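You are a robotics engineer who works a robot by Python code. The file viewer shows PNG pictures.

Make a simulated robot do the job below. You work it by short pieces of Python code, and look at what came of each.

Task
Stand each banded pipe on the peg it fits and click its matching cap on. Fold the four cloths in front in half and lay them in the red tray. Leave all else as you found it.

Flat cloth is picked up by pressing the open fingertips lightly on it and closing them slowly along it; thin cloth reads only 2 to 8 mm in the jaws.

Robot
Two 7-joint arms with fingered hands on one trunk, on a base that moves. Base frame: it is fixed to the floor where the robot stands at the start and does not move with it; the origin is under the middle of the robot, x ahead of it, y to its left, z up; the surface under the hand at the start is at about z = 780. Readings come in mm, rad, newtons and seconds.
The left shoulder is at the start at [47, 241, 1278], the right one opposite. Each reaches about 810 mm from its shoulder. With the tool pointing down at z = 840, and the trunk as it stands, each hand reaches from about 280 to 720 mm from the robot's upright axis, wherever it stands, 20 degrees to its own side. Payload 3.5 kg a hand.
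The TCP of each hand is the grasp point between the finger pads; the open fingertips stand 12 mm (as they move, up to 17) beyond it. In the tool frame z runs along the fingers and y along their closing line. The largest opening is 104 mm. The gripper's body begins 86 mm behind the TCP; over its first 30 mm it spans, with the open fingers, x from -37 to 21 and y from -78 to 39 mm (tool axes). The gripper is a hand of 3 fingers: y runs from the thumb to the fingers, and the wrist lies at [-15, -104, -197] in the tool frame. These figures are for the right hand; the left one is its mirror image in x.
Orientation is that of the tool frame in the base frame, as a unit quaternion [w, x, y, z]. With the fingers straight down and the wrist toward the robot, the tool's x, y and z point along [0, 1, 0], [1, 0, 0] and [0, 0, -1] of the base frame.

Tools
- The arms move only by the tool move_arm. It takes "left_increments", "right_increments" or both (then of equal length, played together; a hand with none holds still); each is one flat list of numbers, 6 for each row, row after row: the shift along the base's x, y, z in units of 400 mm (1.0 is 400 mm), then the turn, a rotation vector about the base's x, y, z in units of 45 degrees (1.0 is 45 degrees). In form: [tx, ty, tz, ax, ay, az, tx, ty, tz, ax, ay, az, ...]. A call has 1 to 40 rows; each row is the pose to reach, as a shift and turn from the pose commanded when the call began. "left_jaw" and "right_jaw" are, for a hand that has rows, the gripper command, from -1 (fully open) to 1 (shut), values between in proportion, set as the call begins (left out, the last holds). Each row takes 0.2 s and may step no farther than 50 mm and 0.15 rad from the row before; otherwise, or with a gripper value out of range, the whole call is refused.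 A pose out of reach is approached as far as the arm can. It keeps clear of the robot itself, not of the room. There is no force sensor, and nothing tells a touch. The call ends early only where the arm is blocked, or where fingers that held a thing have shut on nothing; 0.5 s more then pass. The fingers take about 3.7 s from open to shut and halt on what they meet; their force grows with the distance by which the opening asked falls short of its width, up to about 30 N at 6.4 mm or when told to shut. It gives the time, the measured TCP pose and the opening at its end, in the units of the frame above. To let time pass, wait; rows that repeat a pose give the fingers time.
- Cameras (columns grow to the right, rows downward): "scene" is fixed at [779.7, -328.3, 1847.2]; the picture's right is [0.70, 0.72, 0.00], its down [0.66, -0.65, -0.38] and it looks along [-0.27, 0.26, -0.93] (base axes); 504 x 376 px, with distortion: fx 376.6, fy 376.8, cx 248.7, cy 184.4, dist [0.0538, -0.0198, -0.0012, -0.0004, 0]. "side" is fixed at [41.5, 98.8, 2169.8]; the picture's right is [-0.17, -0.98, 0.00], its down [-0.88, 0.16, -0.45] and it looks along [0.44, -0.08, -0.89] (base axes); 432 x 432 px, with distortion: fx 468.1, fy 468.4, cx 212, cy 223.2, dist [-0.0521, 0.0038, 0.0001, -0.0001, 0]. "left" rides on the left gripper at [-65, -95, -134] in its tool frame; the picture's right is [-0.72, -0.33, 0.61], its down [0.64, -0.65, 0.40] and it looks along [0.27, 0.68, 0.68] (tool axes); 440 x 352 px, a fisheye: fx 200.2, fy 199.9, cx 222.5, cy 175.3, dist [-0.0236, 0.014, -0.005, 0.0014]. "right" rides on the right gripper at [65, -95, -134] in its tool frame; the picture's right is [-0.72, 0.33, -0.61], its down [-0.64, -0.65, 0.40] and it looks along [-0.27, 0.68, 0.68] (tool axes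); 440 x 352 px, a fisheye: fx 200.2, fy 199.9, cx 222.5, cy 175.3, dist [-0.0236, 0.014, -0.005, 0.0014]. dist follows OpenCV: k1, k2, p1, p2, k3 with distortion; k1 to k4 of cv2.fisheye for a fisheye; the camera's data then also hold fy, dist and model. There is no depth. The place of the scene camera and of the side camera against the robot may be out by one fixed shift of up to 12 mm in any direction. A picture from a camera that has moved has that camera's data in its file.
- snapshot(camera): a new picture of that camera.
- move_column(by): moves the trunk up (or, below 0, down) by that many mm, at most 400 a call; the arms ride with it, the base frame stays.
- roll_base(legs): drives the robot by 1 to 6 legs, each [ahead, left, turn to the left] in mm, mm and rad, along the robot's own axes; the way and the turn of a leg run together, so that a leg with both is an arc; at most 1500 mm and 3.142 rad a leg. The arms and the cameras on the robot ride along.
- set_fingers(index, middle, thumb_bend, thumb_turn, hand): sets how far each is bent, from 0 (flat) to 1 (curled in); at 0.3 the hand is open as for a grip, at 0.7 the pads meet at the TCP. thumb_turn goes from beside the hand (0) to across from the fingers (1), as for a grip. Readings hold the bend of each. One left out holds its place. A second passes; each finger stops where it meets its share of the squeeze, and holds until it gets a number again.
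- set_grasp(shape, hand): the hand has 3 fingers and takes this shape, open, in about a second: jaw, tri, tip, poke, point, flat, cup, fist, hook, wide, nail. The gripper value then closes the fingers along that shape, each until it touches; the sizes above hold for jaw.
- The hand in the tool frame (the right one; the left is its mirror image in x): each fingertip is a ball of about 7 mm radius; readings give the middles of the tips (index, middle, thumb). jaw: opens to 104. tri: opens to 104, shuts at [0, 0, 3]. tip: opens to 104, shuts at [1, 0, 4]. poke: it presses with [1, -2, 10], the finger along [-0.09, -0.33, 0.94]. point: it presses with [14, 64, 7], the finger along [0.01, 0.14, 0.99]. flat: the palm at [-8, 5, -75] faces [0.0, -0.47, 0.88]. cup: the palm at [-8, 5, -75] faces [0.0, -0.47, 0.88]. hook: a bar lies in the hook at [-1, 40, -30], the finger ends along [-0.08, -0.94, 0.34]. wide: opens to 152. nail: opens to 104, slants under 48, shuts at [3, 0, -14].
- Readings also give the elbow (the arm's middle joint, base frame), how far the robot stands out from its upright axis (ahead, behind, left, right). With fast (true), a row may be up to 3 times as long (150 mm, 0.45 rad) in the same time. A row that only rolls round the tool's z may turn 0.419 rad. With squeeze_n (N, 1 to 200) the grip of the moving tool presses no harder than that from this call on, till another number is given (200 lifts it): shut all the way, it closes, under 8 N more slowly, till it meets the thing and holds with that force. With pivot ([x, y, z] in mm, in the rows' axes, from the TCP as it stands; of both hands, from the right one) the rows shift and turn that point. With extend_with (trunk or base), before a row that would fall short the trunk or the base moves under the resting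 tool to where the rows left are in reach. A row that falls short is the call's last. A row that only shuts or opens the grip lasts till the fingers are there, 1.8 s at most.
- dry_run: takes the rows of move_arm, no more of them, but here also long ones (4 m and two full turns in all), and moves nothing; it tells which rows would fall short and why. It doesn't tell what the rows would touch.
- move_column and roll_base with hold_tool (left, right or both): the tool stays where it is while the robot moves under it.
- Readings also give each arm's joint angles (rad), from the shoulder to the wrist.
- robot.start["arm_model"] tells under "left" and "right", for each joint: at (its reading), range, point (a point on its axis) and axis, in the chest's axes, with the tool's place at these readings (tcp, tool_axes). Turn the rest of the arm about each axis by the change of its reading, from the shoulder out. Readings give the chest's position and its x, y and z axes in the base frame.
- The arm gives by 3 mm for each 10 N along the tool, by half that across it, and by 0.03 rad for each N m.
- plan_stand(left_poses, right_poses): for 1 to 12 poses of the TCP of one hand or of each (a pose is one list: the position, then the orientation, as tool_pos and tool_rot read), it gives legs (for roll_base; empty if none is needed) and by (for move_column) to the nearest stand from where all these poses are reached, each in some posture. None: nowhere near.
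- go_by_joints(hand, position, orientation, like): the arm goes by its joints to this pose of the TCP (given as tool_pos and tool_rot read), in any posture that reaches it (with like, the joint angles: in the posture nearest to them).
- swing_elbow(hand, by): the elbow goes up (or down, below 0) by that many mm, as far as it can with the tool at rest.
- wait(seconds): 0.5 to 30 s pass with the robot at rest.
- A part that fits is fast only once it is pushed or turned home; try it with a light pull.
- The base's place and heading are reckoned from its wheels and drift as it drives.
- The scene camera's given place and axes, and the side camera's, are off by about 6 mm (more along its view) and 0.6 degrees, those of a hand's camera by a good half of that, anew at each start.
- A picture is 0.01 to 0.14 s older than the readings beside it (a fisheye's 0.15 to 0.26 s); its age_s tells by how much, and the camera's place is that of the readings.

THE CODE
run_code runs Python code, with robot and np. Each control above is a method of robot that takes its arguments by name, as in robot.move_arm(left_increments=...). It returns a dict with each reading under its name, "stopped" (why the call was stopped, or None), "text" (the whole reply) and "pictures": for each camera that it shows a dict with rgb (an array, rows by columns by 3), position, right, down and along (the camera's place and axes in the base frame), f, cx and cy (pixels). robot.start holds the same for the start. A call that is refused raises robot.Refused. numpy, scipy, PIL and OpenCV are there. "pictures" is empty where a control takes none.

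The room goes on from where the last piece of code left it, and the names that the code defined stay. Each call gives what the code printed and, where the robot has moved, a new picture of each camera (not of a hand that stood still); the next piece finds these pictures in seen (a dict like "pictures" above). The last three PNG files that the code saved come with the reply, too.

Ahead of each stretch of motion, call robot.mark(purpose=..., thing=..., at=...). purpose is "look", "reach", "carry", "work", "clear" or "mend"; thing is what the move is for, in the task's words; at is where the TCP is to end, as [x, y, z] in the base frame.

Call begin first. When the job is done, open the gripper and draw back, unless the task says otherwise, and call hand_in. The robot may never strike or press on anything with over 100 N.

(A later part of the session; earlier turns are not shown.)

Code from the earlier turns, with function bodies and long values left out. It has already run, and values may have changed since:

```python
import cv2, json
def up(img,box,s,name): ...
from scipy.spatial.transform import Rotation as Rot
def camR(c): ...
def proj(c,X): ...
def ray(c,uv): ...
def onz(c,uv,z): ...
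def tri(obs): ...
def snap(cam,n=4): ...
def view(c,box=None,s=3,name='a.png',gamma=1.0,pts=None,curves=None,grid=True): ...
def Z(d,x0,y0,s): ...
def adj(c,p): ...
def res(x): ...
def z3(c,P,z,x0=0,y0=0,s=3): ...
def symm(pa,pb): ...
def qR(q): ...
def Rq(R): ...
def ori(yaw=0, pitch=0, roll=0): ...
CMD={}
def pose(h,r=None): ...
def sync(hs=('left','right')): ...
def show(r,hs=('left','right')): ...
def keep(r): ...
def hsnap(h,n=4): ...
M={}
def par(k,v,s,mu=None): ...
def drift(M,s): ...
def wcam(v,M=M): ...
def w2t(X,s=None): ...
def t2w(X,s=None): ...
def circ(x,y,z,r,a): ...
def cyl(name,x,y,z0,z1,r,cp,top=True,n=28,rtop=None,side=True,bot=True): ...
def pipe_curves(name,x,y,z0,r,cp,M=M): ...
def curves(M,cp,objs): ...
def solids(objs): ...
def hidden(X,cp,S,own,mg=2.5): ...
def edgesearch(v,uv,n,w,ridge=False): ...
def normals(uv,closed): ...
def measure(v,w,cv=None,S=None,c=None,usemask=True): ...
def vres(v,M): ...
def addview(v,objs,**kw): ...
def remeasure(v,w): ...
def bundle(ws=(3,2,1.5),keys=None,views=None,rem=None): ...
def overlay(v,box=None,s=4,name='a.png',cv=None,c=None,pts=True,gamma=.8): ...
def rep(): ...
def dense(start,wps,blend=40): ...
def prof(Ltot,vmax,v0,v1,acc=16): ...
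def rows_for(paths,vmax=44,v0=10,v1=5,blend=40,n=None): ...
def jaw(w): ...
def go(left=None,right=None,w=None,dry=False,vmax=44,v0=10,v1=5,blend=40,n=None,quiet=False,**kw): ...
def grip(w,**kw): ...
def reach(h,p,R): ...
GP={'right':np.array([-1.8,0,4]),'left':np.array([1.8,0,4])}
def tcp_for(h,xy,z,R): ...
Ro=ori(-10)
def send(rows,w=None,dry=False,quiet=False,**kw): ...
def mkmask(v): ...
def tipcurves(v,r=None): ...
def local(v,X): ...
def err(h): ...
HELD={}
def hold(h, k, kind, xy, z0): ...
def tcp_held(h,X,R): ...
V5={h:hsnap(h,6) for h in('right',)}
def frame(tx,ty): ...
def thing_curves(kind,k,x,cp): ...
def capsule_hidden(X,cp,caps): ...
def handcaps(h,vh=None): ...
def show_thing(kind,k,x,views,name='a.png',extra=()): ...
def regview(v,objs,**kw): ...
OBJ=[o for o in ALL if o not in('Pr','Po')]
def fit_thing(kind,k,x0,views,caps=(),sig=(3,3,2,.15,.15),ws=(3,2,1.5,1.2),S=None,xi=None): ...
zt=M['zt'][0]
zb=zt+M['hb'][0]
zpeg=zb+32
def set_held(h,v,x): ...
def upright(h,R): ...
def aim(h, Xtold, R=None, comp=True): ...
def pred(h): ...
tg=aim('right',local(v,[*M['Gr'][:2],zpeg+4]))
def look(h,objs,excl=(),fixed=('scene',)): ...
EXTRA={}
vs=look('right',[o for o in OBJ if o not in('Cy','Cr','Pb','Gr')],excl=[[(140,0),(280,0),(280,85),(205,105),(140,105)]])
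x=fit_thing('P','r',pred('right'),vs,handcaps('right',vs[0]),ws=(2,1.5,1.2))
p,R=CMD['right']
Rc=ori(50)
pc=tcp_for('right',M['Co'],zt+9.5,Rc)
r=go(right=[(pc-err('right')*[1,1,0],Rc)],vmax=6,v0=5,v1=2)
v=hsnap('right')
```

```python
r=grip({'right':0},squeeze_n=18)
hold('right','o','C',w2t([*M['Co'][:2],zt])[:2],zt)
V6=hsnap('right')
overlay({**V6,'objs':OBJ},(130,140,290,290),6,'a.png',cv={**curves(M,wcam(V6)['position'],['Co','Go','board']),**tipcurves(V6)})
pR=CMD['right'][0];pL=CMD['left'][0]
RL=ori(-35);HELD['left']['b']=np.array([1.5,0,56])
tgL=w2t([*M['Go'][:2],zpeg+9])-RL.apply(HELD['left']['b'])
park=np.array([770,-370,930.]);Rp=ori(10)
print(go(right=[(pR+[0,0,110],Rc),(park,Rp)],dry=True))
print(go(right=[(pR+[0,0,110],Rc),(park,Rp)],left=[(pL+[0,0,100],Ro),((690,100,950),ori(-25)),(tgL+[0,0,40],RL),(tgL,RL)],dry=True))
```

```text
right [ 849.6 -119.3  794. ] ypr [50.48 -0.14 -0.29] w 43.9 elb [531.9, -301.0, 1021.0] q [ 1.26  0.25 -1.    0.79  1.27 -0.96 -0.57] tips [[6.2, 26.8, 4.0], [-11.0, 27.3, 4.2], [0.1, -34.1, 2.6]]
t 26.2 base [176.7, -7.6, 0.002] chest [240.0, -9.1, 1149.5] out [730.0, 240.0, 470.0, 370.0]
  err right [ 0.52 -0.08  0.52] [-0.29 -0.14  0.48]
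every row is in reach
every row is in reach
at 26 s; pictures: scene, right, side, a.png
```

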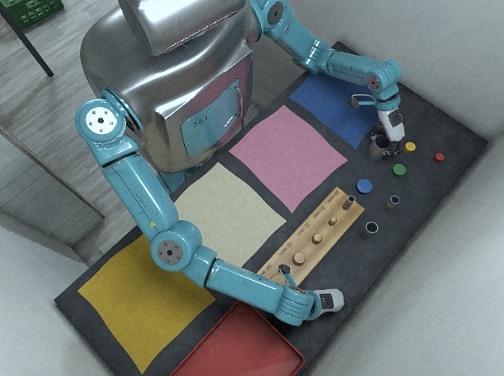

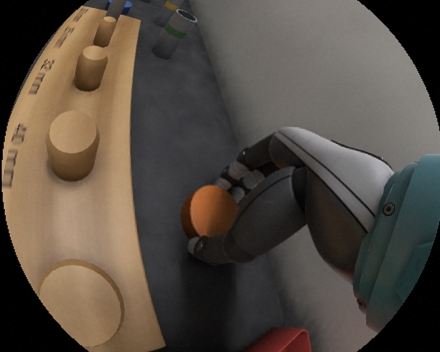

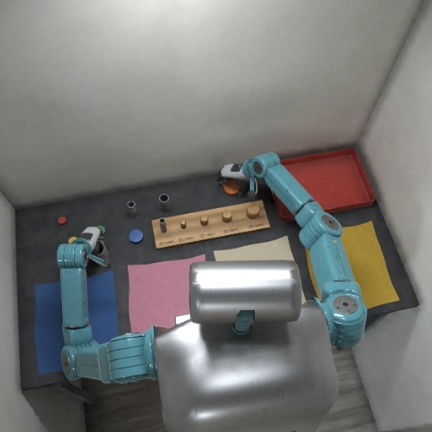

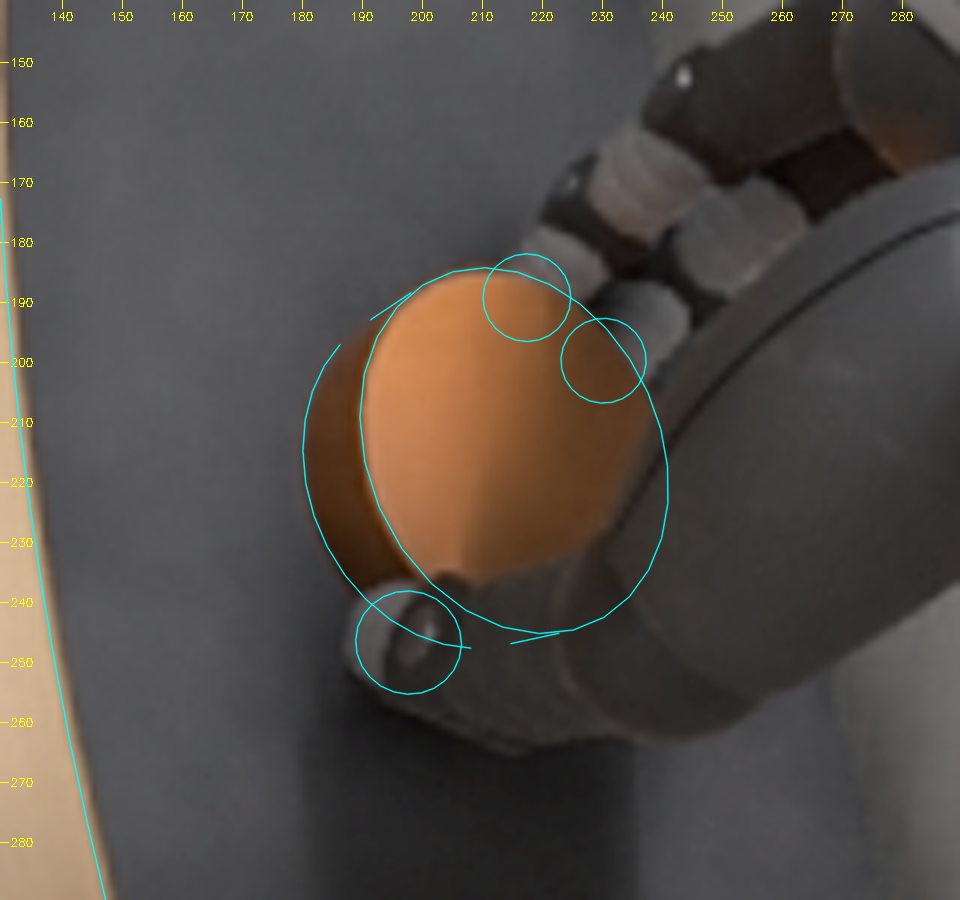

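```python
def settle(rows): return {h:np.vstack([Y,Y[-1:]]) for h,Y in rows.items()}
def go(left=None,right=None,w=None,dry=False,vmax=44,v0=10,v1=5,blend=40,n=None,quiet=False,still=False,**kw):
    paths={h:p for h,p in(('left',left),('right',right)) if p};rows=rows_for(paths,vmax,v0,v1,blend,n)
    return send(settle(rows) if still else rows,w,dry,quiet,**kw)
robot.mark(purpose='carry',thing='orange-banded pipe',at=(tgL-[0,0,41]).tolist())
r=go(right=[(pR+[0,0,110],Rc),(park,Rp)],left=[(pL+[0,0,100],Ro),((690,100,950),ori(-25)),(tgL+[0,0,40],RL),(tgL,RL)],v0=6,v1=3,still=True)
OBJ=[o for o in OBJ if o!='Co']
EXTRA={'Xr':(*M['Gr'][:2],zb,zb+70,11)}
vs=look('left',[o for o in OBJ if o not in('Gr',)],excl=[[(240,0),(440,0),(440,120),(330,120)]])
vr=hsnap('right',6);view(vr,None,3,'b.png',.8);view(vs[0],None,3,'c.png',.8)
x=fit_thing('P','o',pred('left'),vs,handcaps('left',vs[0]))
show_thing('P','o',x,vs,extra=['Go','Gb','board']);print(x[:3]-[*M['Go'][:2],zpeg])
```

```text
left [ 734.  -171.6  894.8] ypr [-35.33  -0.1    0.05] w 41.8 elb [542.0, 155.0, 1072.0] q [ 1.47 -0.17 -1.36  1.13  0.81 -1.16  0.69] tips [[-6.3, 26.5, 4.1], [11.3, 26.0, 3.8], [0.7, -30.7, 3.0]]
right [ 770.4 -370.   930.1] ypr [10.39  0.01  0.16] w 43.7 elb [413.0, -501.0, 1075.0] q [ 1.2   1.06 -0.88  1.64  1.14 -1.16  0.3 ] tips [[7.6, 27.3, 4.8], [-10.6, 25.9, 3.8], [0.9, -35.8, 3.4]]
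t 30.5 base [176.7, -7.6, 0.002] chest [239.7, -9.1, 1150.3] out [660.0, 240.0, 300.0, 560.0]
  err left [ 0.  -0.5 -0.2] [ 0.1   0.05 -0.33]
  err right [0.4 0.  0.1] [0.16 0.01 0.39]
median res px [0.08]
view corr [ 0.08  0.02 -0.04 -0.25  0.88  0.18]
fit [ 734.12 -168.21  838.65] tilt [-0.31 -0.09] sd [0.79 0.47 1.48 0.59 0.71] n [56, 28] med px 0.15
[0.56 0.91 8.66]
at 30 s; pictures: scene, right, left, side, b.png, c.png, a.png
```

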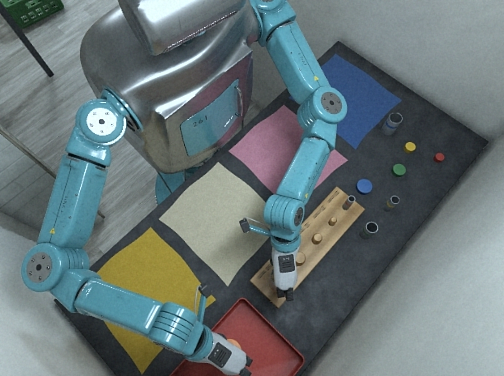

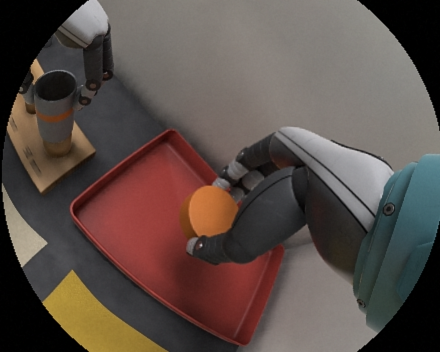

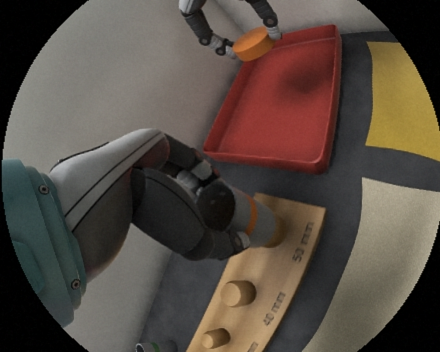

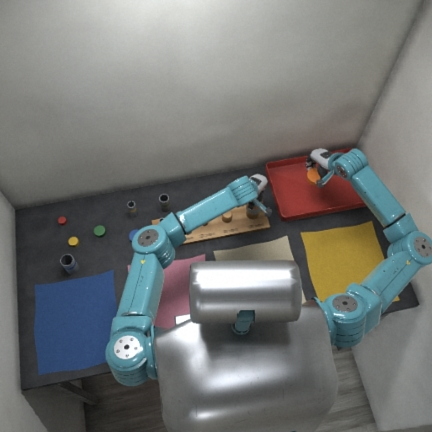

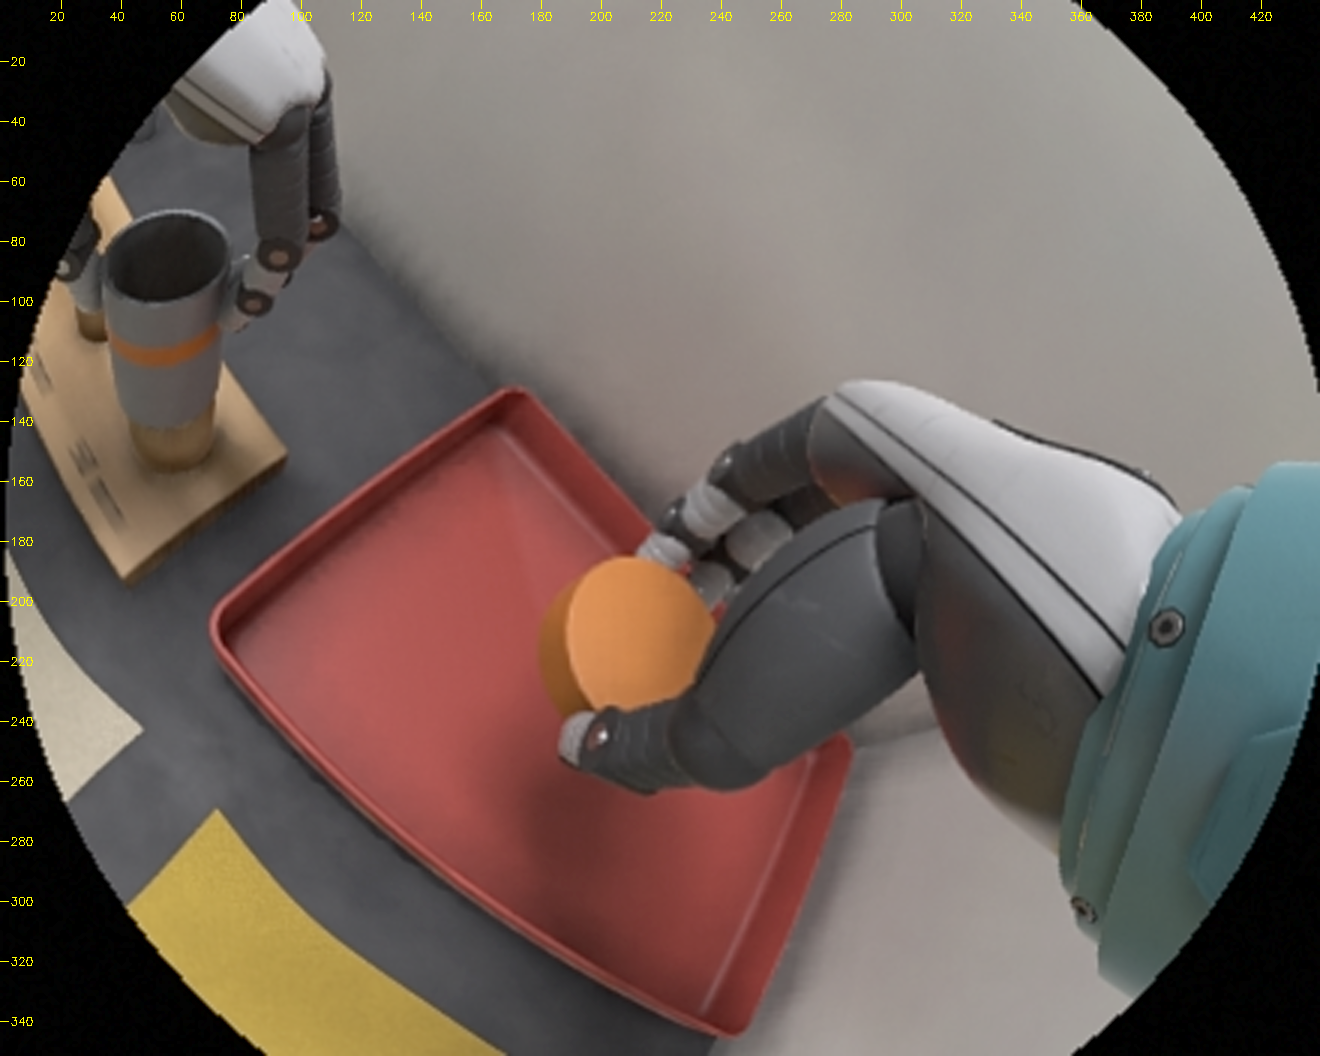

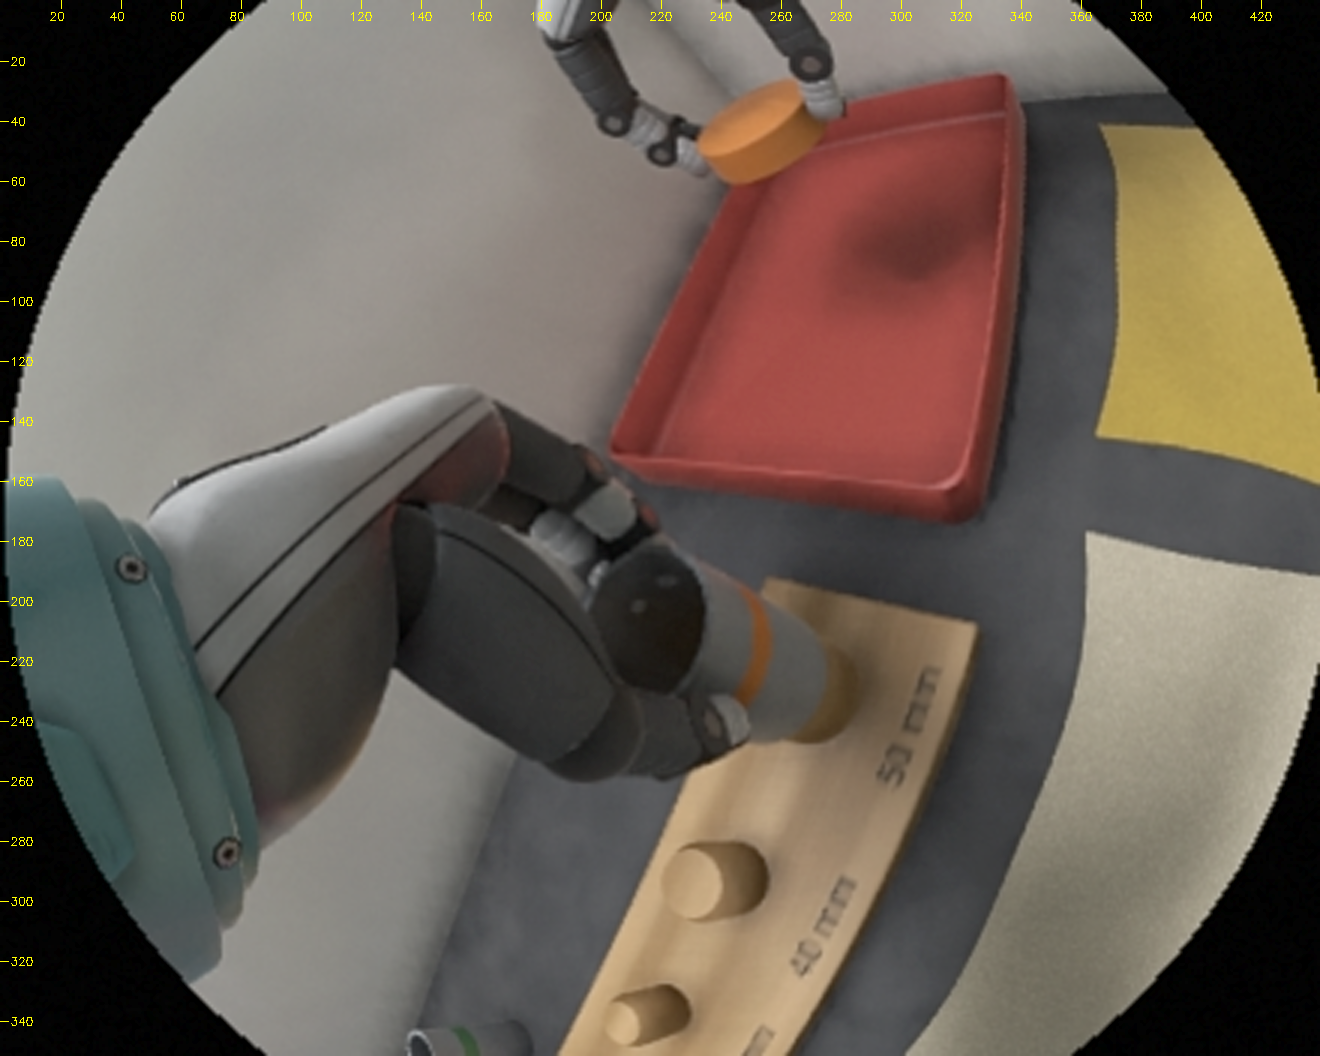

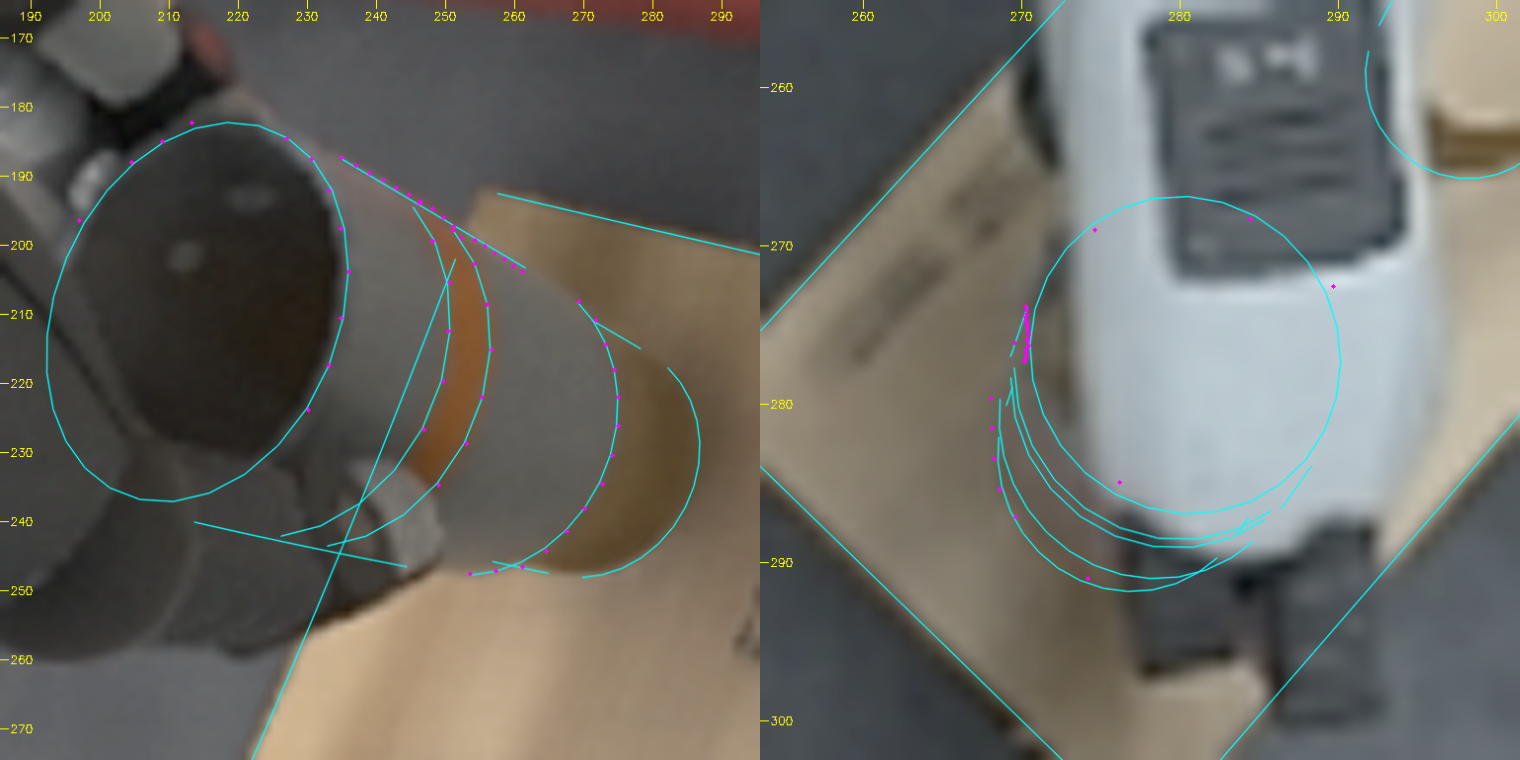

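```python
regview(vr,['board','Go','Kc','Ky'],excl=[[(30,60),(85,60),(76,135),(60,146),(38,138)],[(0,60),(40,70),(40,110),(0,110)]]);print(M['v%d'%vr['id']]*[57,57,57,1,1,1])
vl=vs[0]
x=fit_thing('P','o',x,[vl,vr],handcaps('left',vl),ws=(2,1.5,1.2))
show_thing('P','o',x,[vl,vr],extra=['Go','board']);print(x[:3]-[*M['Go'][:2],zpeg])
xc=fit_thing('C','o',pred('right'),[vr,vl],handcaps('right',vr))
show_thing('C','o',xc,[vr,vl],'b.png');print(pred('right'))
```

```text
median res px [0.08]
[ 0.01  0.03 -0.01 -0.18 -0.01 -0.12]
fit [ 733.57 -168.13  840.16] tilt [-0.49 -0.43] sd [0.37 0.37 0.34 0.37 0.41] n [55, 78] med px 0.12
[ 0.    0.99 10.16]
fit [ 766.95 -370.07  916.68] tilt [-0.17  0.12] sd [0.34 0.28 0.24 0.57 0.62] n [32, 52] med px 0.1
[ 769.29 -370.38  916.07    0.01   -0.  ]
at 30 s; pictures: a.png, b.png
```

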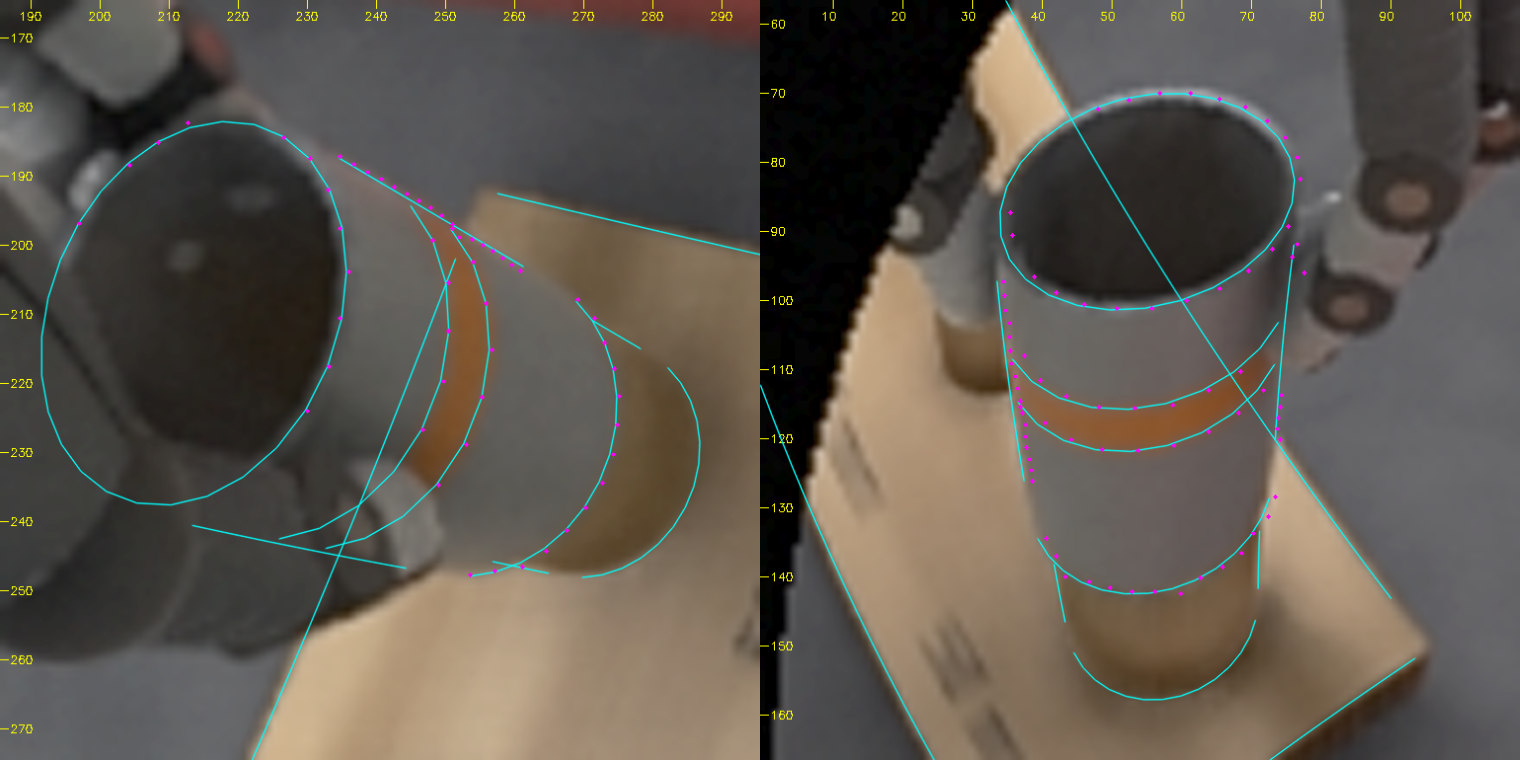

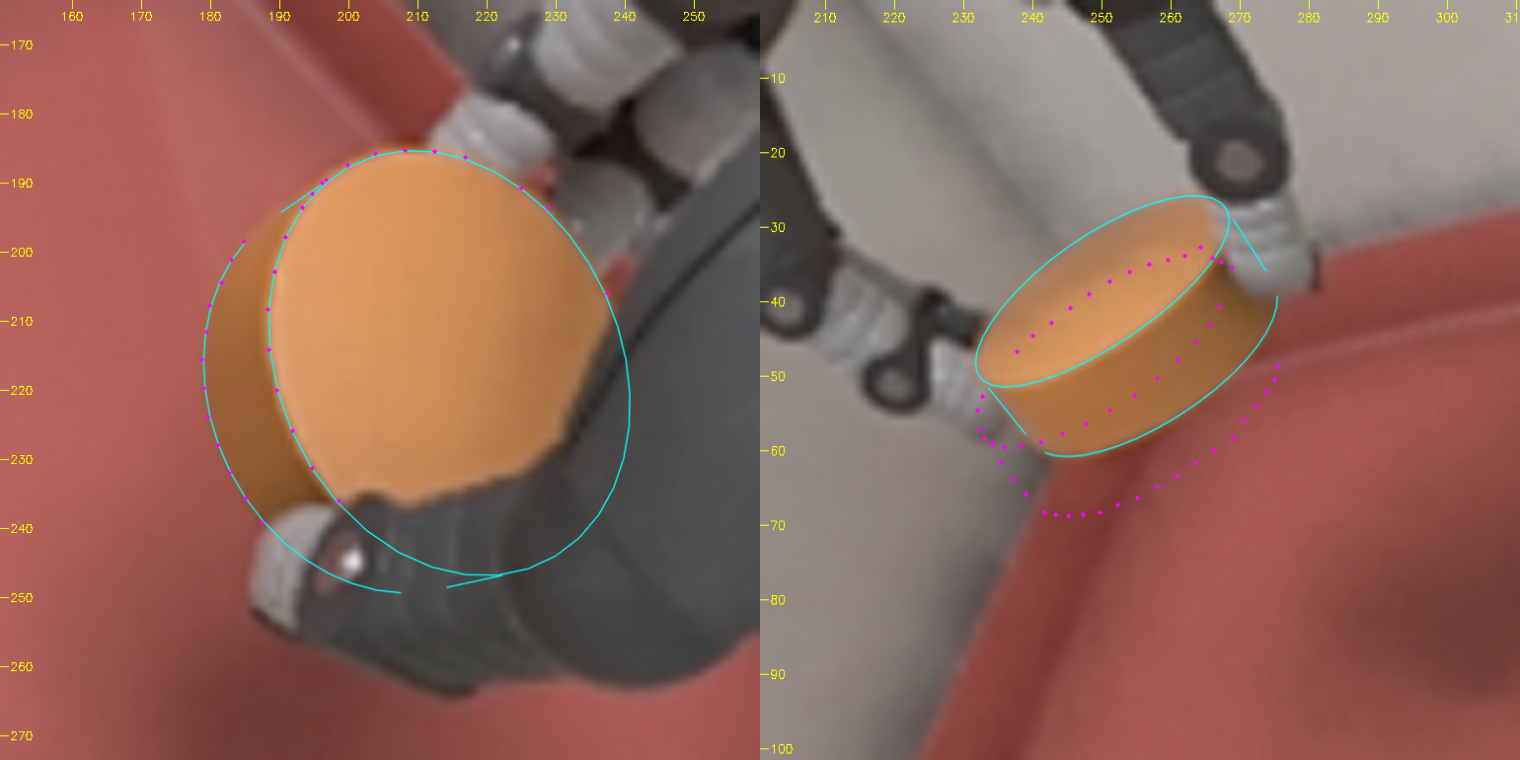

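```python
set_held('left',vl,x);set_held('right',vr,xc);print(HELD)
def insert(h,v,k):
    p,R=aim(h,local(v,[*M['G'+k][:2],zpeg+3]))
    return go(**{h:[(p,R),(p+[0,0,-34.8],R)]},vmax=7,v0=4,v1=2,blend=3,still=True)
r=insert('left',vl,'o')
vr2=hsnap('right');vr2['id']=vr['id'];vl2=hsnap('left')
x=fit_thing('P','o',pred('left'),[vl2,vr2],handcaps('left'),ws=(2,1.5,1.2))
show_thing('P','o',x,[vl2,vr2],extra=['board']);print(x[:3]-[*M['Go'][:2],zb])
```

```text
{'left': {'k': 'o', 'kind': 'P', 'b': array([ 1.59, -0.18, 54.32]), 'a': array([ 0.  , -0.01, -1.  ]), 'tips': array([[ -6.3,  26.5,   4.1],
       [ 10.6,  26.9,   3.6],
       [ -1.1, -30. ,   3.2]])}, 'right': {'k': 'o', 'kind': 'C', 'b': array([-0.65, -2.37, 13.33]), 'a': array([ 0.01,  0.  , -1.  ]), 'tips': array([[  6.2,  26.8,   4. ],
       [-11. ,  27.3,   4.2],
       [  0.1, -34.1,   2.6]])}}
left [ 735.  -173.1  853. ] ypr [-35.33  -0.56   0.16] w 41.8 elb [541.0, 151.0, 1071.0] q [ 1.48 -0.18 -1.52  1.06  0.88 -1.03  0.74] tips [[-6.3, 26.5, 4.1], [11.3, 26.0, 3.8], [0.7, -30.7, 3.0]]
t 32.3 base [176.7, -7.6, 0.002] chest [239.8, -9.0, 1150.0] out [660.0, 240.0, 300.0, 560.0]
  err left [ 0.59 -0.44 -0.02] [-0.12 -0.07 -0.33]
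fit [ 732.99 -170.51  803.25] tilt [-0.38  0.43] sd [0.79 0.49 0.65 0.6  0.76] n [32, 80] med px 0.18
[-0.57 -1.38  5.25]
at 32 s; pictures: scene, left, side, a.png
```

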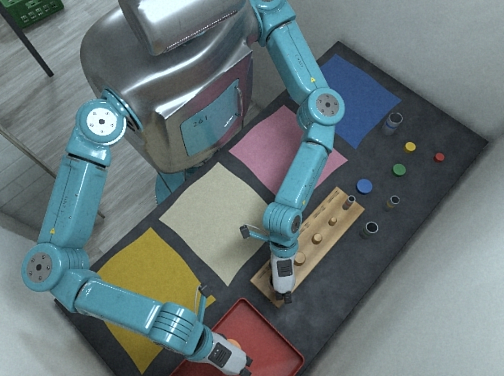

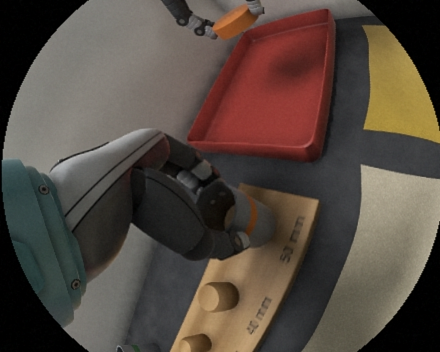

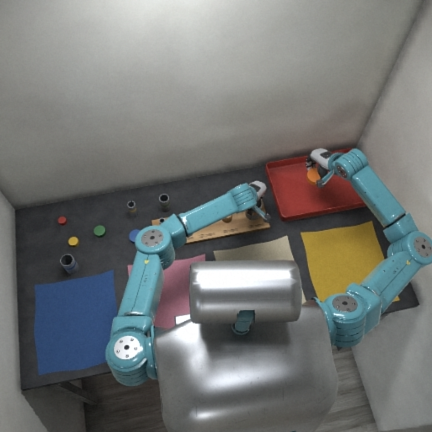

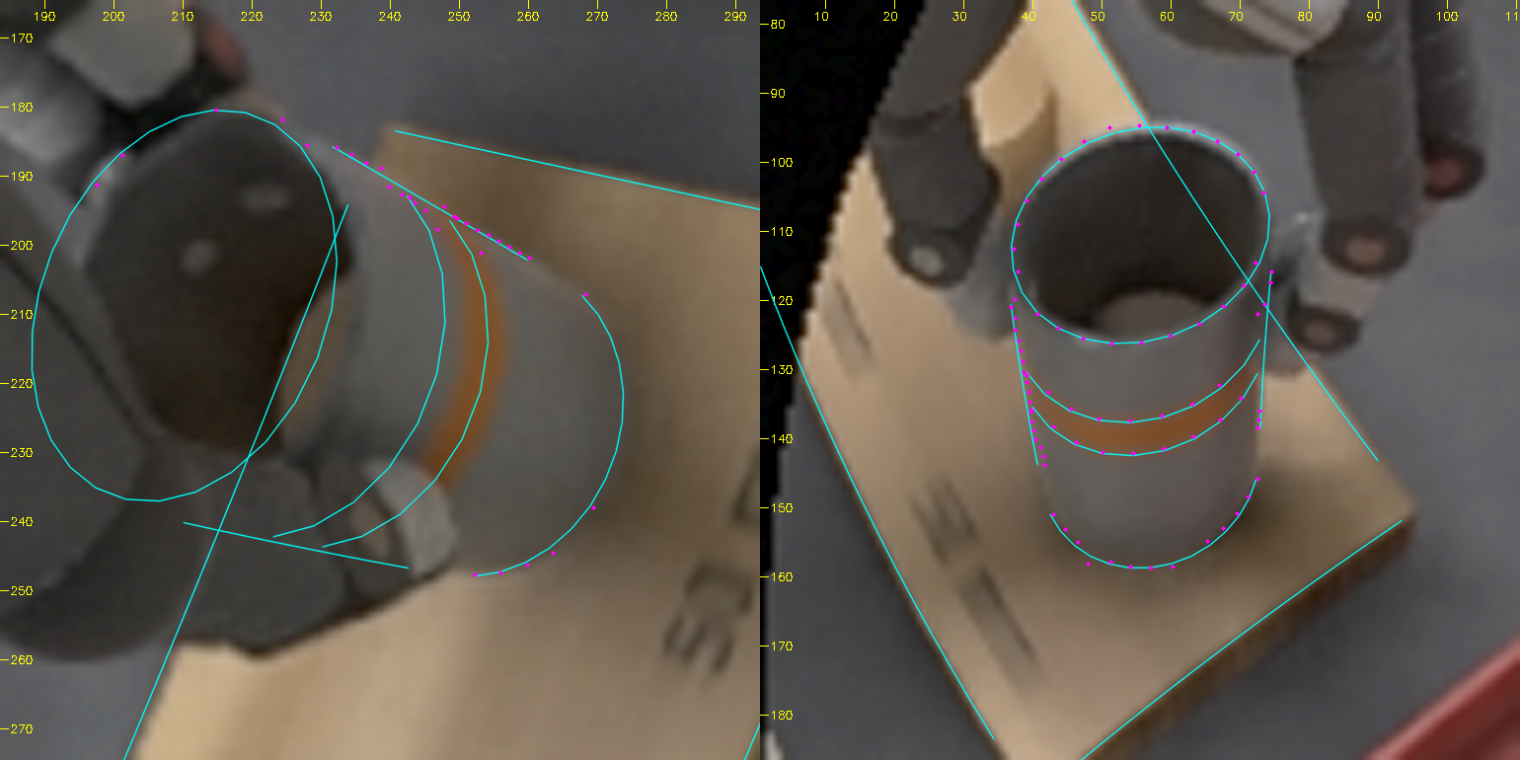

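```python
def release(h,w,n=4,dz=0):
    r=send({h:np.array([[0,0,dz,0,0,0]]*n,float)},{h:w},quiet=True);HELD.pop(h,None);print('open',r[h+'_grip_width']);return r
p,R=CMD['left']
robot.mark(purpose='clear',thing='orange-banded pipe',at=(p+[0,0,50]).tolist())
release('left',60,4,-.5)
Rb=ori(8);pb=tcp_for('left',M['Pb'],zt+53,Rb)
pc,Rc=aim('right',w2t([*M['Go'][:2],zb+70+7]),ori(10),comp=False)
robot.mark(purpose='reach',thing='blue-banded pipe',at=pb.tolist())
r=go(left=[(p+[0,0,62],R),((690,130,915),ori(-20)),(pb+[0,0,62],Rb),(pb,Rb)],right=[(pc+[0,0,30],Rc),(pc,Rc)],v0=8,v1=3,blend=30)
r=grip({'left':0},squeeze_n=14)
hold('left','b','P',w2t([*M['Pb'],zt])[:2],zt)
OBJ=[o for o in OBJ if o not in('Pb',)]
EXTRA['Xo']=(*M['Go'][:2],zb,zb+70,26)
vs=look('right',[o for o in OBJ if o not in('Gr','Go')],excl=[[(0,0),(150,0),(100,70),(0,90)]])
view(vs[0],None,3,'b.png',.8)
xc=fit_thing('C','o',pred('right'),vs[:1],handcaps('right',vs[0]),sig=(1,1,.5,.02,.02))
xp=fit_thing('P','o',np.r_[M['Go'][:2],zb,0,0],vs[:1],handcaps('right',vs[0]),sig=(1,1,.05,.002,.002),S={'cap':(*xc[:2],xc[2],xc[2]+17,27.5)})
show_thing('P','o',xp,vs,extra=['board']);show_thing('C','o',xc,vs,'c.png');print(xp[:2]-M['Go'][:2],xc[:3]-xp[:3]-[0,0,70])
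```

```text
open 58.7
left [649.  434.1 836.7] ypr [7.86 0.33 0.14] w 58.7 elb [298.0, 531.0, 1129.0] q [ 1.28  1.52 -1.48  1.98  0.86 -0.76  0.92] tips [[-5.8, 37.4, 3.8], [10.6, 36.5, 4.6], [0.0, -37.1, 3.1]]
right [ 738.1 -168.9  887.9] ypr [10.39 -0.    0.  ] w 43.7 elb [477.0, -425.0, 1028.0] q [ 1.19  0.7  -1.06  1.89  0.73 -1.38  0.85] tips [[4.6, 26.9, 4.4], [-10.6, 25.9, 3.8], [-1.0, -35.8, 3.0]]
t 38.4 base [176.7, -7.6, 0.002] chest [239.9, -9.1, 1149.8] out [630.0, 240.0, 600.0, 490.0]
  err left [ 0.5  -0.17 -0.28] [ 0.18 -0.31 -0.13]
  err right [ 1.04 -0.   -0.44] [-0.34  0.08  0.39]
left [649.  434.  836.9] ypr [7.86 0.33 0.14] w 32.2 elb [298.0, 531.0, 1129.0] q [ 1.28  1.52 -1.48  1.98  0.86 -0.76  0.92] tips [[-6.3, 22.6, 4.5], [11.2, 22.2, 4.3], [-0.4, -24.8, 2.6]]
t 40.2 base [176.7, -7.6, 0.002] chest [239.9, -9.1, 1149.8] out [630.0, 240.0, 600.0, 490.0]
  err left [ 0.5  -0.27 -0.08] [ 0.18 -0.31 -0.13]
median res px [0.08]
view corr [ 0.02  0.05  0.02 -0.59  0.08  0.02]
fit [ 734.17 -169.49  874.55] tilt [0.15 0.47] sd [0.99 0.36 1.28 1.29 0.94] n [33] med px 0.12
fit [ 733.47 -169.35  798.  ] tilt [0.   0.03] sd [0.27 0.22 0.1  0.21 0.24] n [51] med px 0.08
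[-0.1  -0.22] [ 0.7  -0.15  6.55]
at 40 s; pictures: scene, right, left, side, b.png, a.png, c.png
```

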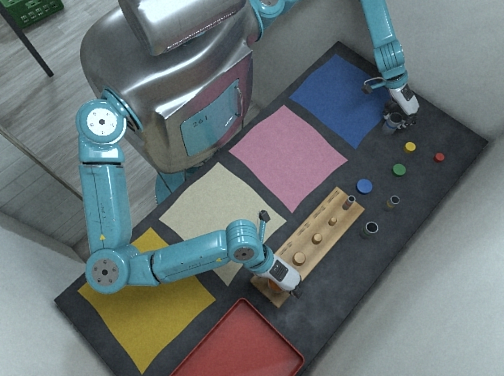

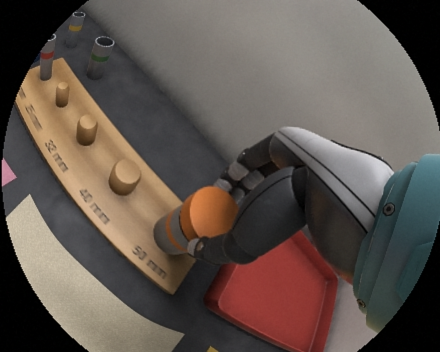

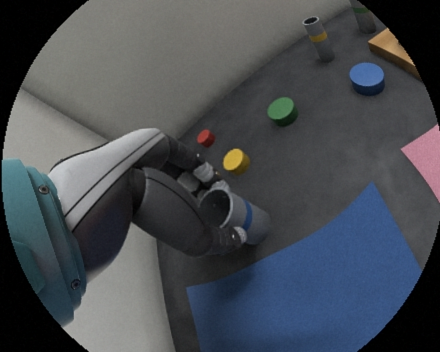

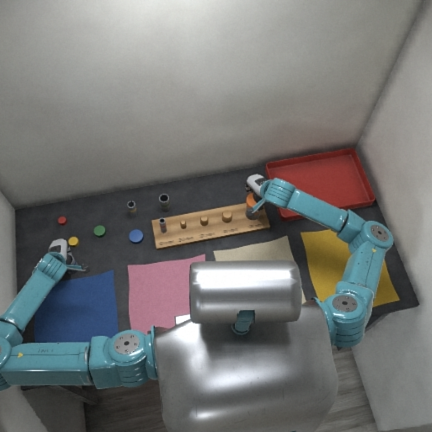

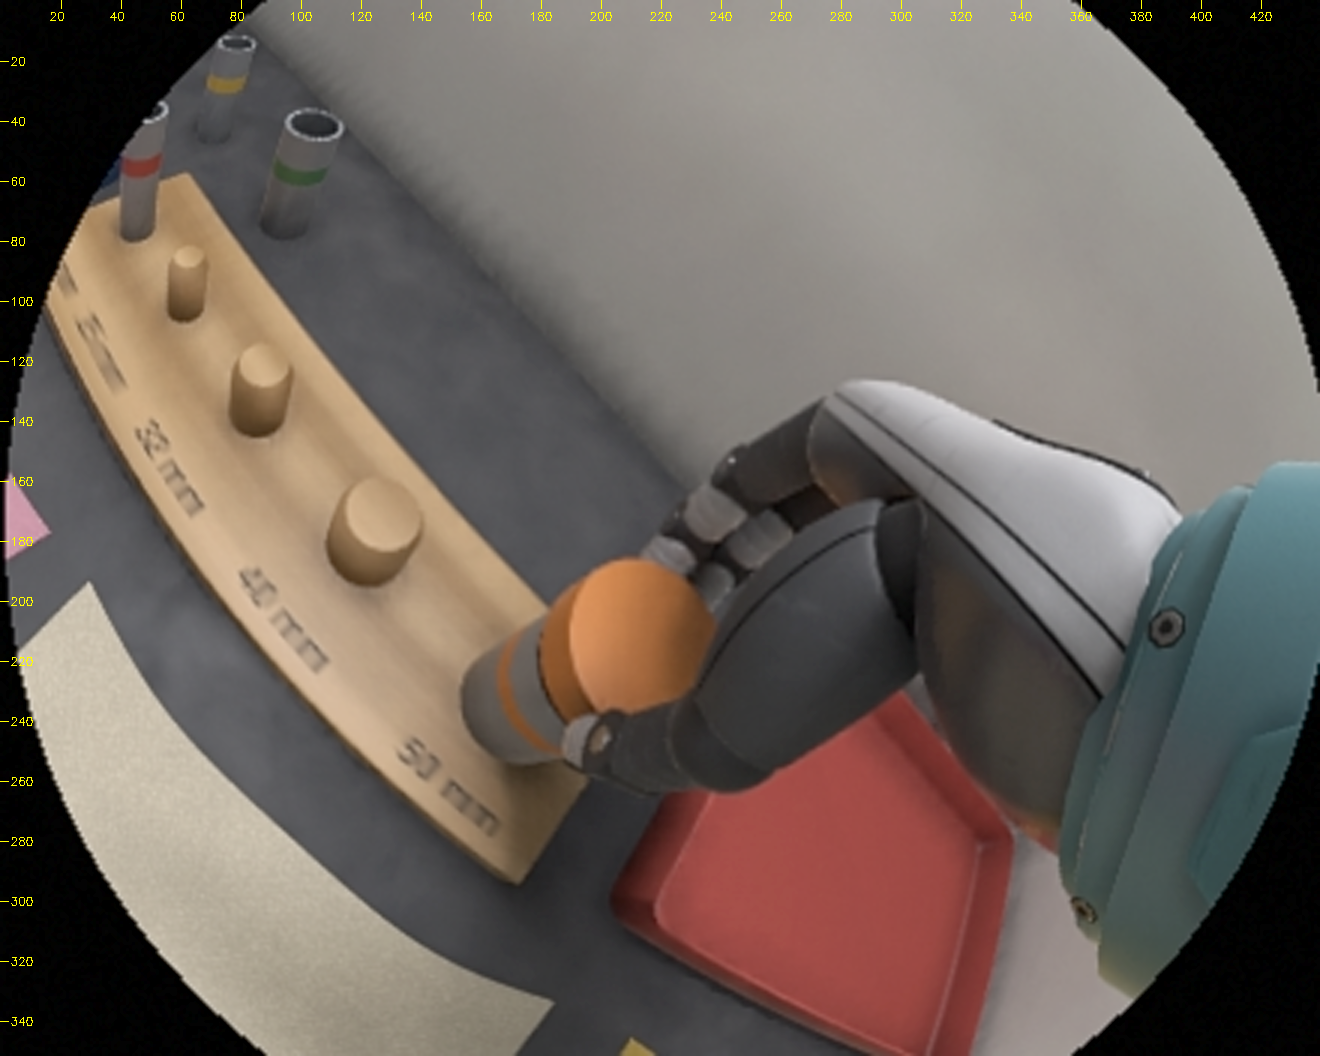

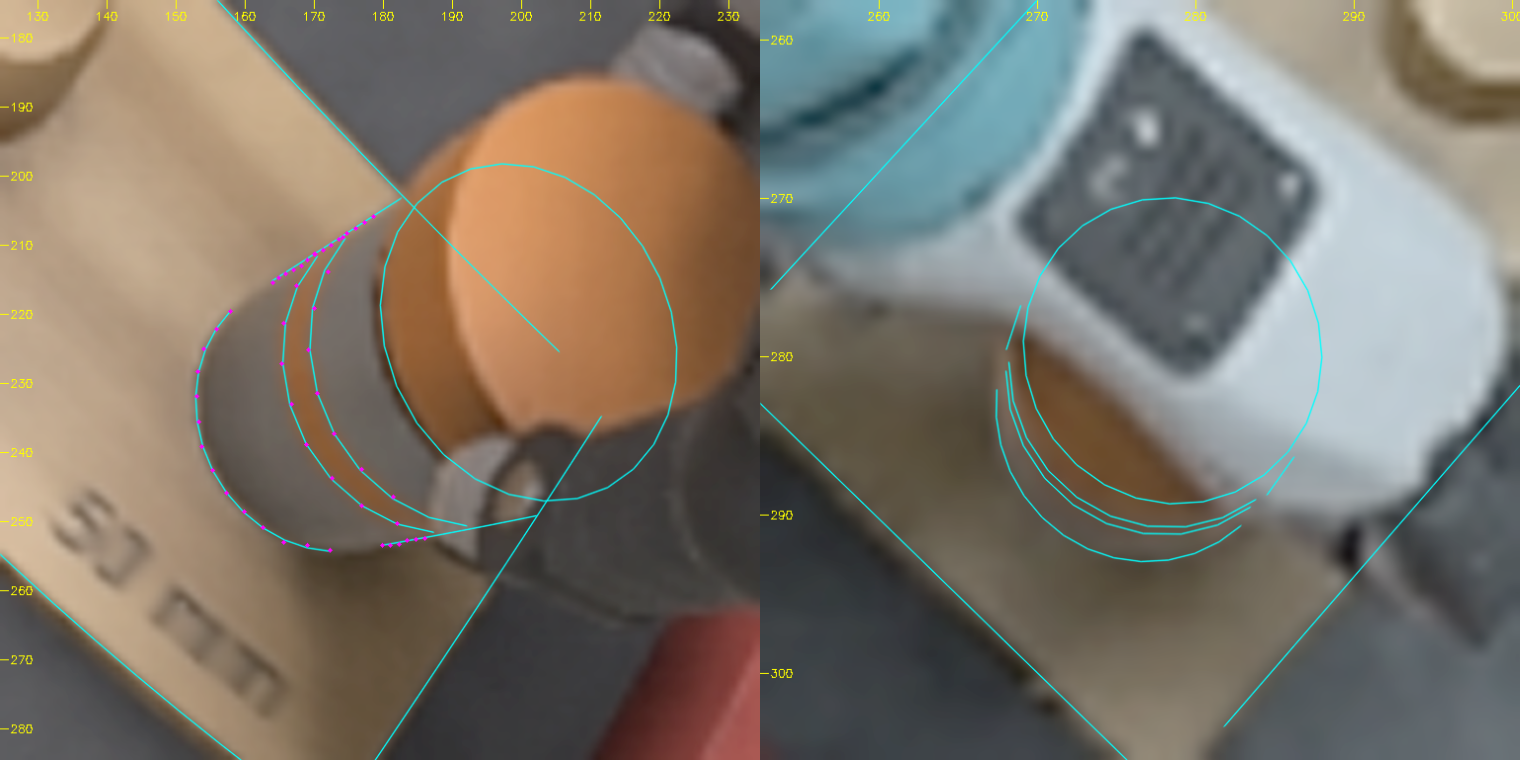

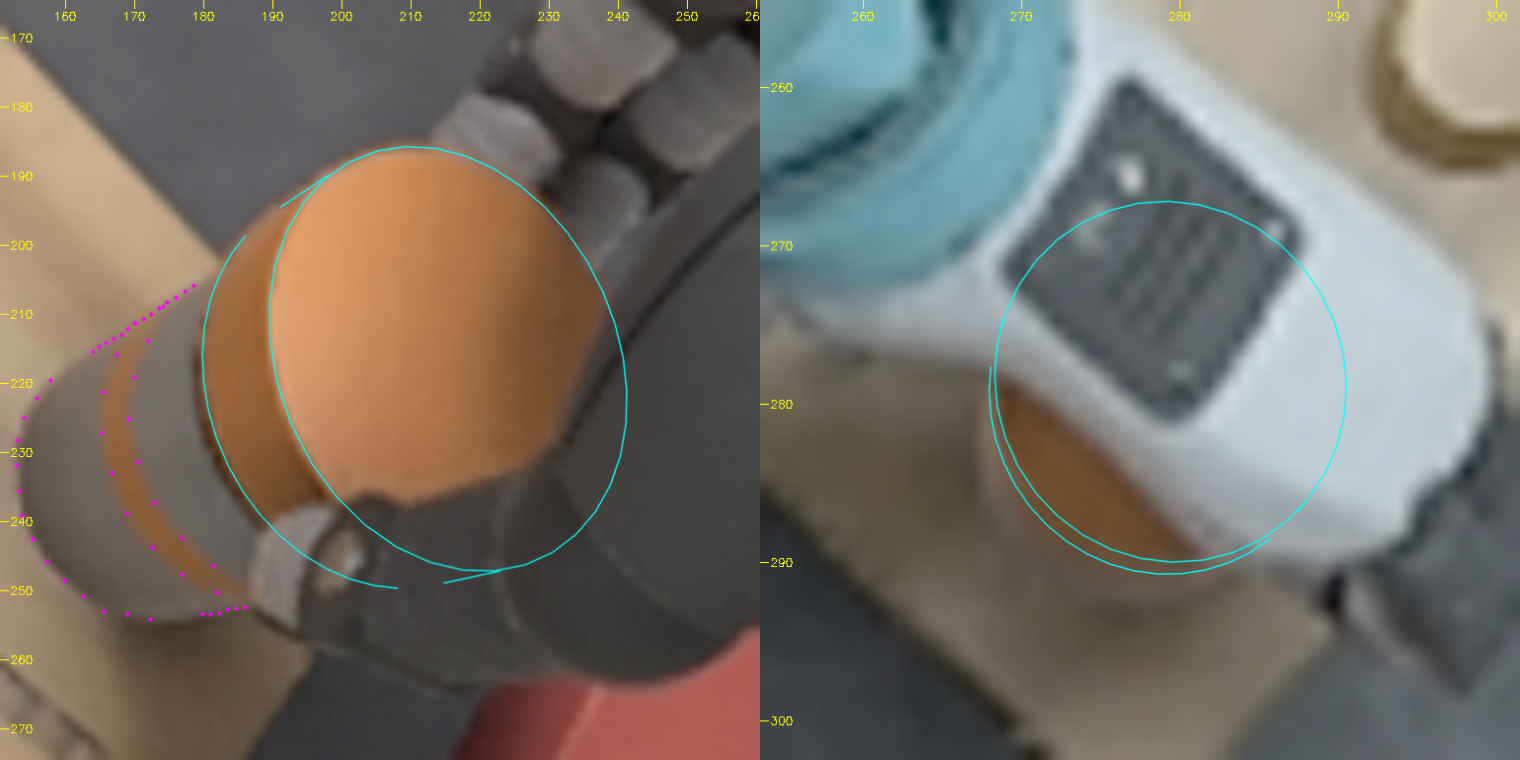

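```python
v=vs[0];set_held('right',v,xc)
ztop=zb+70
p,R=aim('right',local(v,[*xp[:2],ztop+2]))
robot.mark(purpose='work',thing='orange cap',at=(p-[0,0,17]).tolist())
e0=err('right')
r=go(right=[(p,R),(p+[0,0,-8],R)],vmax=4,v0=3,v1=2,blend=1)
def stat(h): print('   depth of rim by arm %.1f'%(ztop-pred(h)[2]),'give',err(h)-e0)
stat('right')
r=go(right=[(p+[0,0,-14],R)],vmax=3,v0=3,v1=2,squeeze_n=30);stat('right')
r=keep(robot.wait(seconds=.5))
v2=hsnap('right');v2['id']=v['id']
xc=fit_thing('C','o',pred('right'),[v2],handcaps('right',v2),sig=(1,1,2,.03,.03));print(xc[:3]-[*xp[:2],ztop])
show_thing('C','o',xc,[v2],'a.png')
```

```text
right [ 737.  -168.4  875.9] ypr [10.39  0.44  0.37] w 43.7 elb [473.0, -426.0, 1022.0] q [ 1.16  0.71 -1.06  1.9   0.7  -1.35  0.86] tips [[4.6, 26.9, 4.4], [-10.6, 25.9, 3.8], [-1.0, -35.8, 3.0]]
t 41.4 base [176.7, -7.6, 0.002] chest [239.9, -9.1, 1149.8] out [620.0, 240.0, 600.0, 490.0]
  err right [0.74 0.32 0.1 ] [0.24 0.14 0.39]
   depth of rim by arm 5.3 give [-0.3   0.22  0.24]
right [ 737.  -168.7  869.3] ypr [10.39  0.44  0.37] w 39.2 elb [472.0, -426.0, 1019.0] q [ 1.15  0.71 -1.07  1.89  0.69 -1.34  0.86] tips [[8.5, 26.1, 3.9], [-10.6, 25.9, 3.8], [-1.4, -35.4, 3.0]]
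t 42.5 base [176.7, -7.6, 0.002] chest [239.9, -9.1, 1149.8] out [620.0, 240.0, 600.0, 490.0]
  err right [ 0.74  0.02 -0.5 ] [0.24 0.14 0.39]
   depth of rim by arm 11.9 give [-0.3  -0.08 -0.36]
fit [ 733.68 -168.97  855.59] tilt [ 1.01 -0.31] sd [1.63 0.43 1.98 1.42 1.16] n [30] med px 0.12
[  0.21   0.38 -12.4 ]
at 43 s; pictures: scene, right, side, a.png
```

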